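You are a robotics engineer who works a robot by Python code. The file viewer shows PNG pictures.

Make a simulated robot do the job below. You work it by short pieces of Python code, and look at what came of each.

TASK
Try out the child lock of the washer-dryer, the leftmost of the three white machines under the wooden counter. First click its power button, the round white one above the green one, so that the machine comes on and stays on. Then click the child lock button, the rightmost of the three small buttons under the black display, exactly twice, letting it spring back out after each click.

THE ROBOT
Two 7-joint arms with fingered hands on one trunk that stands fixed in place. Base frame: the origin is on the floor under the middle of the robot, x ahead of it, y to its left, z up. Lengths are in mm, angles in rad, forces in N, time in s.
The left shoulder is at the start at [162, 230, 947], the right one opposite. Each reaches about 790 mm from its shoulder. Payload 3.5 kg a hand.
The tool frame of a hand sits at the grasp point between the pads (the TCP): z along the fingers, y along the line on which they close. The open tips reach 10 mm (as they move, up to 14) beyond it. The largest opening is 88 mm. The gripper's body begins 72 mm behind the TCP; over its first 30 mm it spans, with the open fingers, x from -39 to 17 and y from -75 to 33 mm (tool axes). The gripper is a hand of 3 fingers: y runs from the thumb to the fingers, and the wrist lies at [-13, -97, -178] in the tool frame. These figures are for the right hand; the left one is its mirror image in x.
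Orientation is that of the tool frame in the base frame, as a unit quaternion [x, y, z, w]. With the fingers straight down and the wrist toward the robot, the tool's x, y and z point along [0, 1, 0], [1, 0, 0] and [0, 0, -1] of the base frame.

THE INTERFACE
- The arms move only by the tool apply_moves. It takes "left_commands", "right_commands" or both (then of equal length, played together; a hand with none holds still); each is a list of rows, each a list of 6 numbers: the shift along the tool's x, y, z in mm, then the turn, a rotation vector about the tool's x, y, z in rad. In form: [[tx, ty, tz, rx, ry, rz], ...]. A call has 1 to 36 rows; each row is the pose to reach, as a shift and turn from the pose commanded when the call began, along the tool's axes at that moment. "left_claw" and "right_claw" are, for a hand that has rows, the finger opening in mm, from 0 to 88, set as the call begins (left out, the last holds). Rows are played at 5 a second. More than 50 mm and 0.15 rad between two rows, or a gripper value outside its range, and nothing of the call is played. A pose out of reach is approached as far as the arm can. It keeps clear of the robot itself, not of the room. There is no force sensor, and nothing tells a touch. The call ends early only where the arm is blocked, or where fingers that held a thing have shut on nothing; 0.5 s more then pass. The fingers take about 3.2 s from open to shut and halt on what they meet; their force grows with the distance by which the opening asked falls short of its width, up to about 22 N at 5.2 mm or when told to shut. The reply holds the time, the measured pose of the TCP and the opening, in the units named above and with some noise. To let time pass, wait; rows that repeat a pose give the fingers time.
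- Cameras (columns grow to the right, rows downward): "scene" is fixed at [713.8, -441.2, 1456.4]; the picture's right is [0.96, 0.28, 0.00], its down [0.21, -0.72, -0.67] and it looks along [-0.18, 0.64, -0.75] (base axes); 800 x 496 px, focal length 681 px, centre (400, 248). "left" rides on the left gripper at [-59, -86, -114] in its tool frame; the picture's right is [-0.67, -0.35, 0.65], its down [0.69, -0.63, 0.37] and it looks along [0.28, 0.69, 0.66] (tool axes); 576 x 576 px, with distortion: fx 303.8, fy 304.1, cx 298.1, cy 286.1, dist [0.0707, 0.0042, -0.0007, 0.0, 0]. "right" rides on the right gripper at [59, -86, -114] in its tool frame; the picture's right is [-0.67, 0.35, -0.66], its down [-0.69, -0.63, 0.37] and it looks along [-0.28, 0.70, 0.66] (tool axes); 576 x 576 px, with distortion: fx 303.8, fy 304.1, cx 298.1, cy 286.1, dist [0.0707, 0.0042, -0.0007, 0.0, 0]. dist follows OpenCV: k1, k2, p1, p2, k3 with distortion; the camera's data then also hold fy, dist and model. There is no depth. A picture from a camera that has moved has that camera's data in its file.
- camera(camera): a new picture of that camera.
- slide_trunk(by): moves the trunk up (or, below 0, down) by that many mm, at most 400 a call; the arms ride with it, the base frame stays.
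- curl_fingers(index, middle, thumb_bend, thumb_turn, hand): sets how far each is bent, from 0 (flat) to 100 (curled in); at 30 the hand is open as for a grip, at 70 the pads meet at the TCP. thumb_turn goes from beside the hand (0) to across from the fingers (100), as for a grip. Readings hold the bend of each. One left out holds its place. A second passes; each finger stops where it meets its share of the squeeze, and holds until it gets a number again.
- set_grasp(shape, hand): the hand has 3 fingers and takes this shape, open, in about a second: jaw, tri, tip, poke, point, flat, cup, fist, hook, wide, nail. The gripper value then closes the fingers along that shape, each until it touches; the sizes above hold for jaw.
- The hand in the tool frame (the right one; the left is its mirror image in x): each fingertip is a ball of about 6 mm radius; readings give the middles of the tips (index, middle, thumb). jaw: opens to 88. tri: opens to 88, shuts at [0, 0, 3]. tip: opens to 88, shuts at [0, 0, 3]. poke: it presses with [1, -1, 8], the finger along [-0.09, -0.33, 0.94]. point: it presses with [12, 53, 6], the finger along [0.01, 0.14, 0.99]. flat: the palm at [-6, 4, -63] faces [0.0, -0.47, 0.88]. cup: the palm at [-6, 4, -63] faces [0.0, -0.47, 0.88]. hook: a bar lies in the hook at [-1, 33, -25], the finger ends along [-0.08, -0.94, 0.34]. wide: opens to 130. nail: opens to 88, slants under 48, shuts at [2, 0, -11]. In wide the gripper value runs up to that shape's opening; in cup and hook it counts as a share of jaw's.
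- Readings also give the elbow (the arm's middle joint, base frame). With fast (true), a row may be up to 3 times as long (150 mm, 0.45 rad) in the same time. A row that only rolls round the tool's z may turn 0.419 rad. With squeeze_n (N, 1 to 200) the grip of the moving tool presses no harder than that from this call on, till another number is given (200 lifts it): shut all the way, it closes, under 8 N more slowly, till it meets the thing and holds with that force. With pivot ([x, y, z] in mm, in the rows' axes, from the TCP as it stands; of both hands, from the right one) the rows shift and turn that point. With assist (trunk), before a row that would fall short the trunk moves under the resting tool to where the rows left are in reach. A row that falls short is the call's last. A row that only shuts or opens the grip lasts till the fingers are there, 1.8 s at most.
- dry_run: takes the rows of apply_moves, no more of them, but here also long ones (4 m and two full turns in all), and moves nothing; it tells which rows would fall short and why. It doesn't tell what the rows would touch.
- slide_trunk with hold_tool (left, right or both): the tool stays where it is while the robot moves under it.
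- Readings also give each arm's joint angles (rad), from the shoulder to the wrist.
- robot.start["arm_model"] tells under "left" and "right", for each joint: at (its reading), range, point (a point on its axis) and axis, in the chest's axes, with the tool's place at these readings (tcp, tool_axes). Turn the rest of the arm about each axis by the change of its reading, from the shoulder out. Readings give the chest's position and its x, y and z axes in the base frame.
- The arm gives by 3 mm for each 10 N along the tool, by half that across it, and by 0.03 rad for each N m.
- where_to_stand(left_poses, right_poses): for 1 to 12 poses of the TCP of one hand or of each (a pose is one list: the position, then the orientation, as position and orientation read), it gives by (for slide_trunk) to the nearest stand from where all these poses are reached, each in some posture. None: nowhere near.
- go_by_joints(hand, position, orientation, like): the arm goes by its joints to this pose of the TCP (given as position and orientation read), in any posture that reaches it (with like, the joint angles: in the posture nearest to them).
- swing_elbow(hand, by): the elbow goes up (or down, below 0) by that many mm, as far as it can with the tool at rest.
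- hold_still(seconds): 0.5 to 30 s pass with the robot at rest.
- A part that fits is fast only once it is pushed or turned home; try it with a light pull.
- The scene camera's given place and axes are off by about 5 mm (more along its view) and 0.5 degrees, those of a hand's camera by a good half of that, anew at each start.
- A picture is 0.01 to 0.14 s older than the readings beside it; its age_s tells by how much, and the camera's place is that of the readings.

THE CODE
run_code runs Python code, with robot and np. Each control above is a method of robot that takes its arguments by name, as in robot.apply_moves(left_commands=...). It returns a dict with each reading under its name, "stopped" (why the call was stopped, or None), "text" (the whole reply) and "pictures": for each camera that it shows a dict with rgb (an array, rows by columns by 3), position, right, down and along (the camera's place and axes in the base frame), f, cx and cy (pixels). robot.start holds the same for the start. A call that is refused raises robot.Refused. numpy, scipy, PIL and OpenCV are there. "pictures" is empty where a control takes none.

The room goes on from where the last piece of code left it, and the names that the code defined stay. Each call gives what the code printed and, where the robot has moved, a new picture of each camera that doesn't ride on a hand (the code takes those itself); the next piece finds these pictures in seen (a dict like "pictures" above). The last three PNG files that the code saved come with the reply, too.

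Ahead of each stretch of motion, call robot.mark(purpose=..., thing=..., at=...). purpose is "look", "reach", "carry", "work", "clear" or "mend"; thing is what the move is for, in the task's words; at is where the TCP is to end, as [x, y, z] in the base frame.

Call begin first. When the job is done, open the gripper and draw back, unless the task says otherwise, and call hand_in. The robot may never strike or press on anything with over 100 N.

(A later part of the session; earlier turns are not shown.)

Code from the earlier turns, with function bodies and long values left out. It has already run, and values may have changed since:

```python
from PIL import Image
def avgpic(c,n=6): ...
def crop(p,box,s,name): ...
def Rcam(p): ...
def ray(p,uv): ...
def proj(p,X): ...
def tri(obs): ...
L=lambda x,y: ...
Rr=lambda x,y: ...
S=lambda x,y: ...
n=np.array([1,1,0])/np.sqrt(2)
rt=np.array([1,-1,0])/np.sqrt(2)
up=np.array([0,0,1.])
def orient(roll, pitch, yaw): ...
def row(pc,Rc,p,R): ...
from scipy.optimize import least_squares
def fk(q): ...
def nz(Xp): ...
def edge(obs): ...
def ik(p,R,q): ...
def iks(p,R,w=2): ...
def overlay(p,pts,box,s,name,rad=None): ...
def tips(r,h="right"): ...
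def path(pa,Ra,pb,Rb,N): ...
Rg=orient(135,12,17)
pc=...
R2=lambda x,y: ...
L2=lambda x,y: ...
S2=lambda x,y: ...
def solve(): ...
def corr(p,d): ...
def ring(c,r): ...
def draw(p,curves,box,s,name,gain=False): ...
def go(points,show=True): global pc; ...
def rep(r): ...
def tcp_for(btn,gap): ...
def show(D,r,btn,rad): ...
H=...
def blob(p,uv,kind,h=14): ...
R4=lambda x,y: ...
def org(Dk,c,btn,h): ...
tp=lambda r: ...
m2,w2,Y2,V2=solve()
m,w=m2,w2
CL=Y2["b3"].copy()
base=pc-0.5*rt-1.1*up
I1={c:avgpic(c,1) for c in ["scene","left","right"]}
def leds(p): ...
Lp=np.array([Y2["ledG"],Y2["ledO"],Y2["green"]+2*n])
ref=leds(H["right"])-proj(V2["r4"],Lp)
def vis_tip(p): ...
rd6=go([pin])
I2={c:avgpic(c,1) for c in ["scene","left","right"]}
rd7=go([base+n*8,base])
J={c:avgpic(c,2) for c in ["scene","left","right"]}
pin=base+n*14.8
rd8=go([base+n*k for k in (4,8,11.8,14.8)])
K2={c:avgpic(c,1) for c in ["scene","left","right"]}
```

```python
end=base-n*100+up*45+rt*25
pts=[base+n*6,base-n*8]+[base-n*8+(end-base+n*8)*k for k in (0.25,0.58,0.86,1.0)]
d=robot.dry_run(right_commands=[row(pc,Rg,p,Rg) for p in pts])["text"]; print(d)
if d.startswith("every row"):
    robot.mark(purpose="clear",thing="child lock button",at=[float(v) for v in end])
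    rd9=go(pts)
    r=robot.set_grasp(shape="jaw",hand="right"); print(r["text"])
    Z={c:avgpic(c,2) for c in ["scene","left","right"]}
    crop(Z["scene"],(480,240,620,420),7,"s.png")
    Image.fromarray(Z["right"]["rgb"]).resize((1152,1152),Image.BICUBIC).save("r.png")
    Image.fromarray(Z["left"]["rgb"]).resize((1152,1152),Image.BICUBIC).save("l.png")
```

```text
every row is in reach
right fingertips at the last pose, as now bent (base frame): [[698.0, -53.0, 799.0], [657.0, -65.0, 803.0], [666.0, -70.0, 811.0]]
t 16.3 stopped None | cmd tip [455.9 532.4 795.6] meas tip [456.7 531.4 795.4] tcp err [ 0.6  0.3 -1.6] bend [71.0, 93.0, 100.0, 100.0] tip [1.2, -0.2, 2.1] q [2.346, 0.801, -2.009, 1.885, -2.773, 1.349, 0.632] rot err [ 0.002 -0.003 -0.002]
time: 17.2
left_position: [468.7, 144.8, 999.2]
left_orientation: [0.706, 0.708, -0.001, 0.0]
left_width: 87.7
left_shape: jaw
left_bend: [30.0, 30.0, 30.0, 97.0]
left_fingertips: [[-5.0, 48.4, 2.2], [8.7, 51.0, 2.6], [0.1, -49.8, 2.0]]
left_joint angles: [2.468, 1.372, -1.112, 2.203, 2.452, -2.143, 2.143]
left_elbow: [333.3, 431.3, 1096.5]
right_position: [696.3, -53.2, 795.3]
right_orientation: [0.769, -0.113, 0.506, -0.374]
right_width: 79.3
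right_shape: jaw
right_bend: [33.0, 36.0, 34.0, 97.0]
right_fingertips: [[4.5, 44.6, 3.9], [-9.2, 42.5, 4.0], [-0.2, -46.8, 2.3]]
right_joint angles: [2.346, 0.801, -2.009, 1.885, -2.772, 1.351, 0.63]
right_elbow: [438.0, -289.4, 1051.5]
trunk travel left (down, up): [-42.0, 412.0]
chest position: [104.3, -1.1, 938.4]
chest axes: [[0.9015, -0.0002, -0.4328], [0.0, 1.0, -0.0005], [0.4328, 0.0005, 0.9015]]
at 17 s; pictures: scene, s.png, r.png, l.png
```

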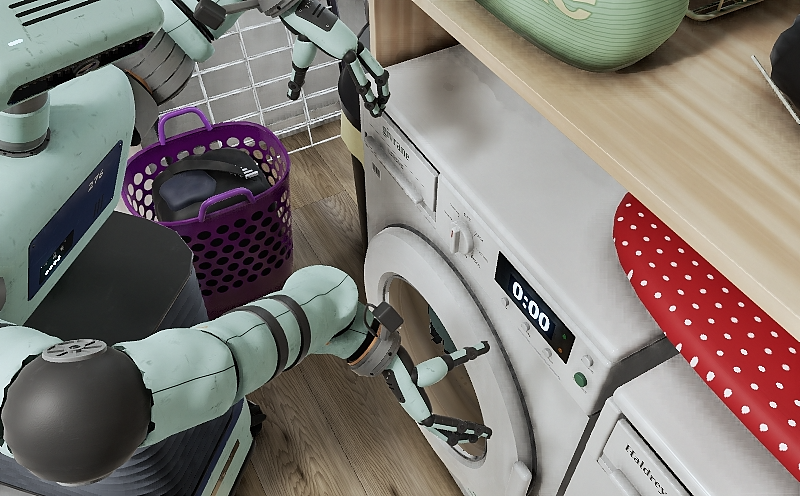

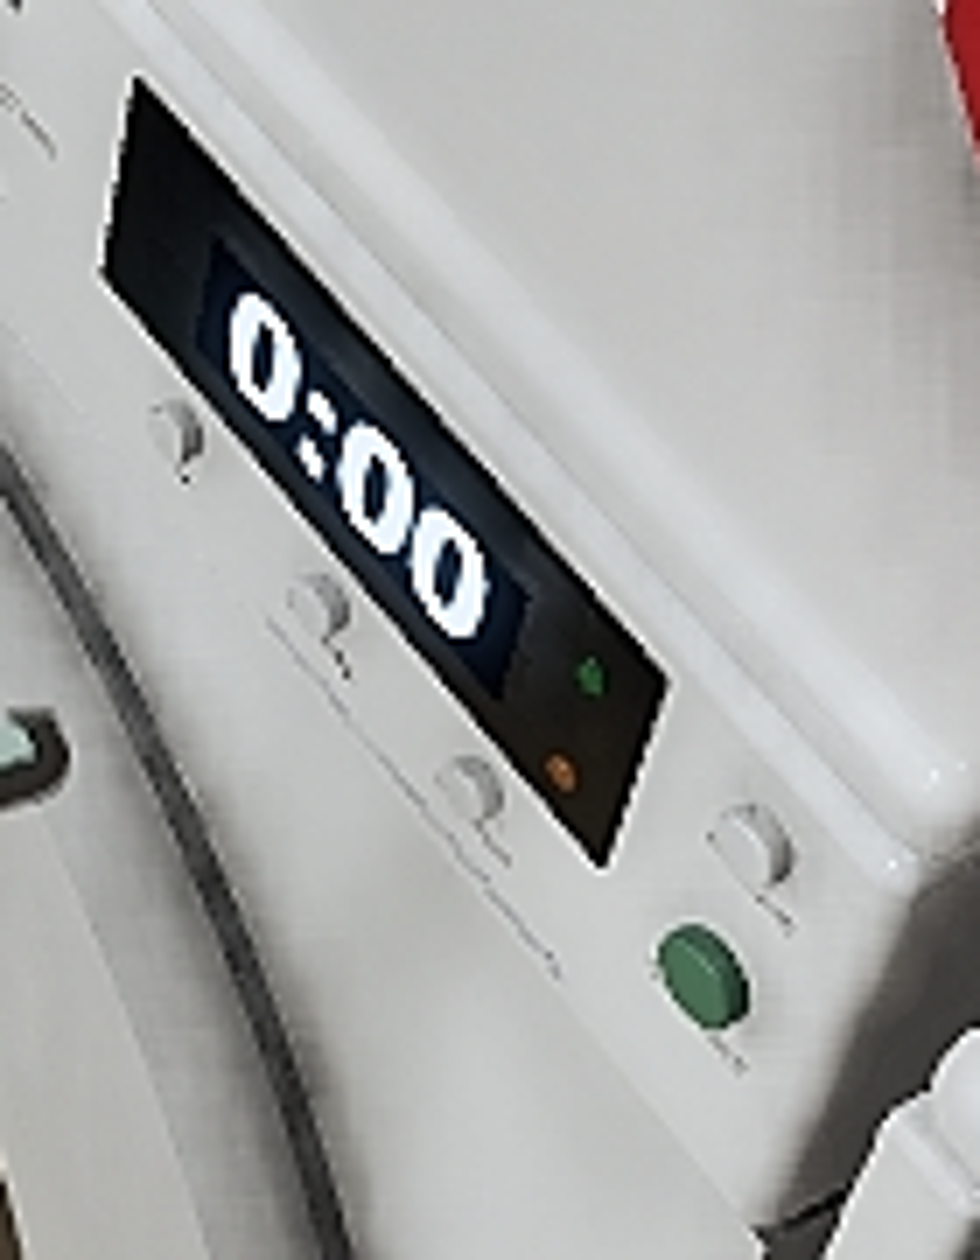

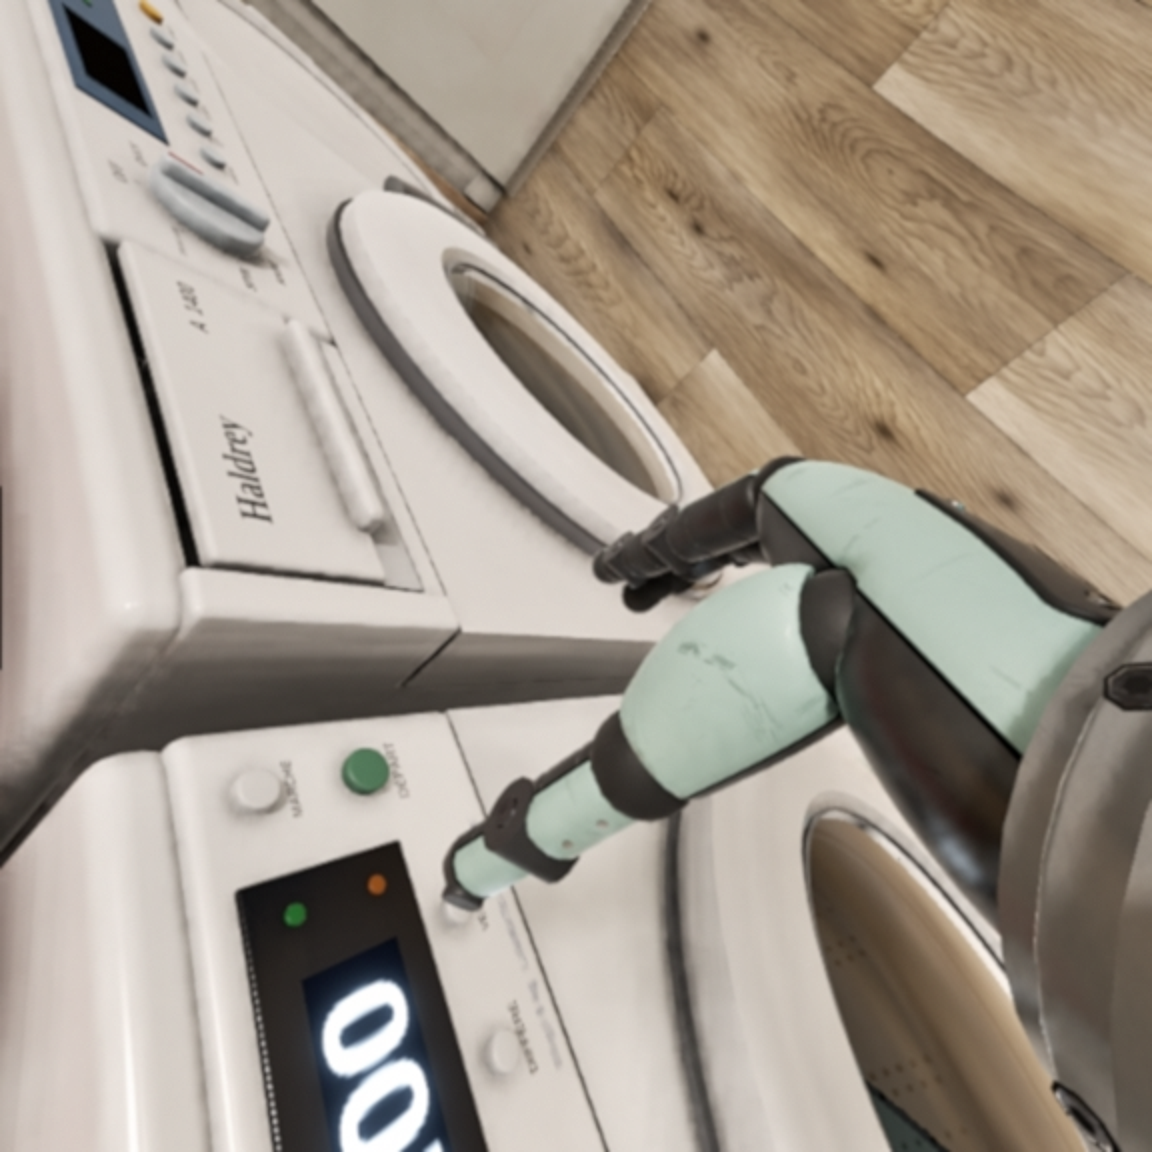

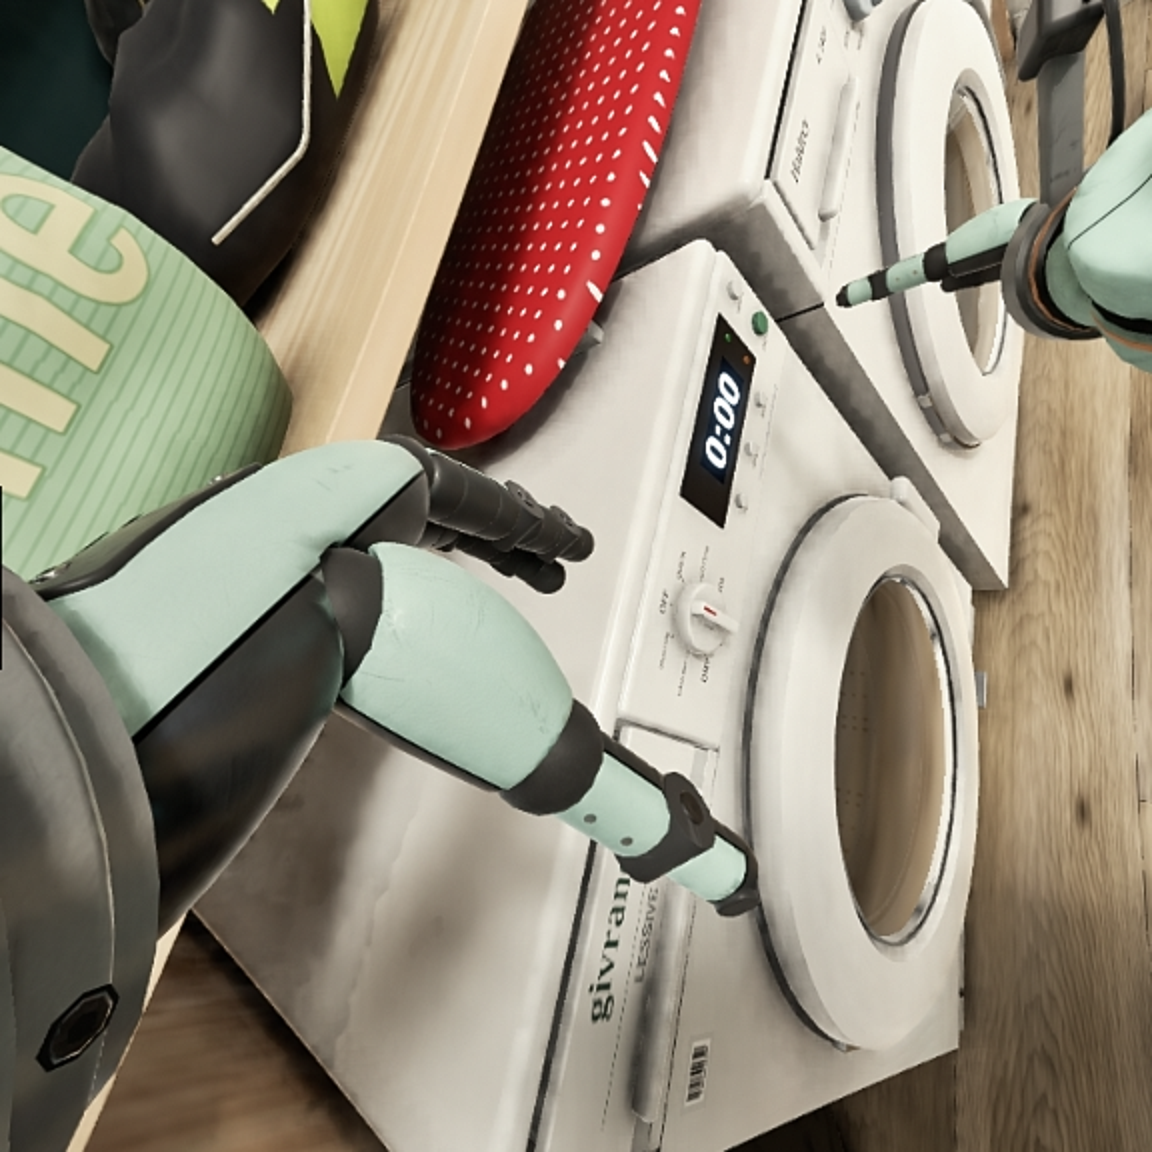

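Request:
hand_in()

```text
Handed in.
```

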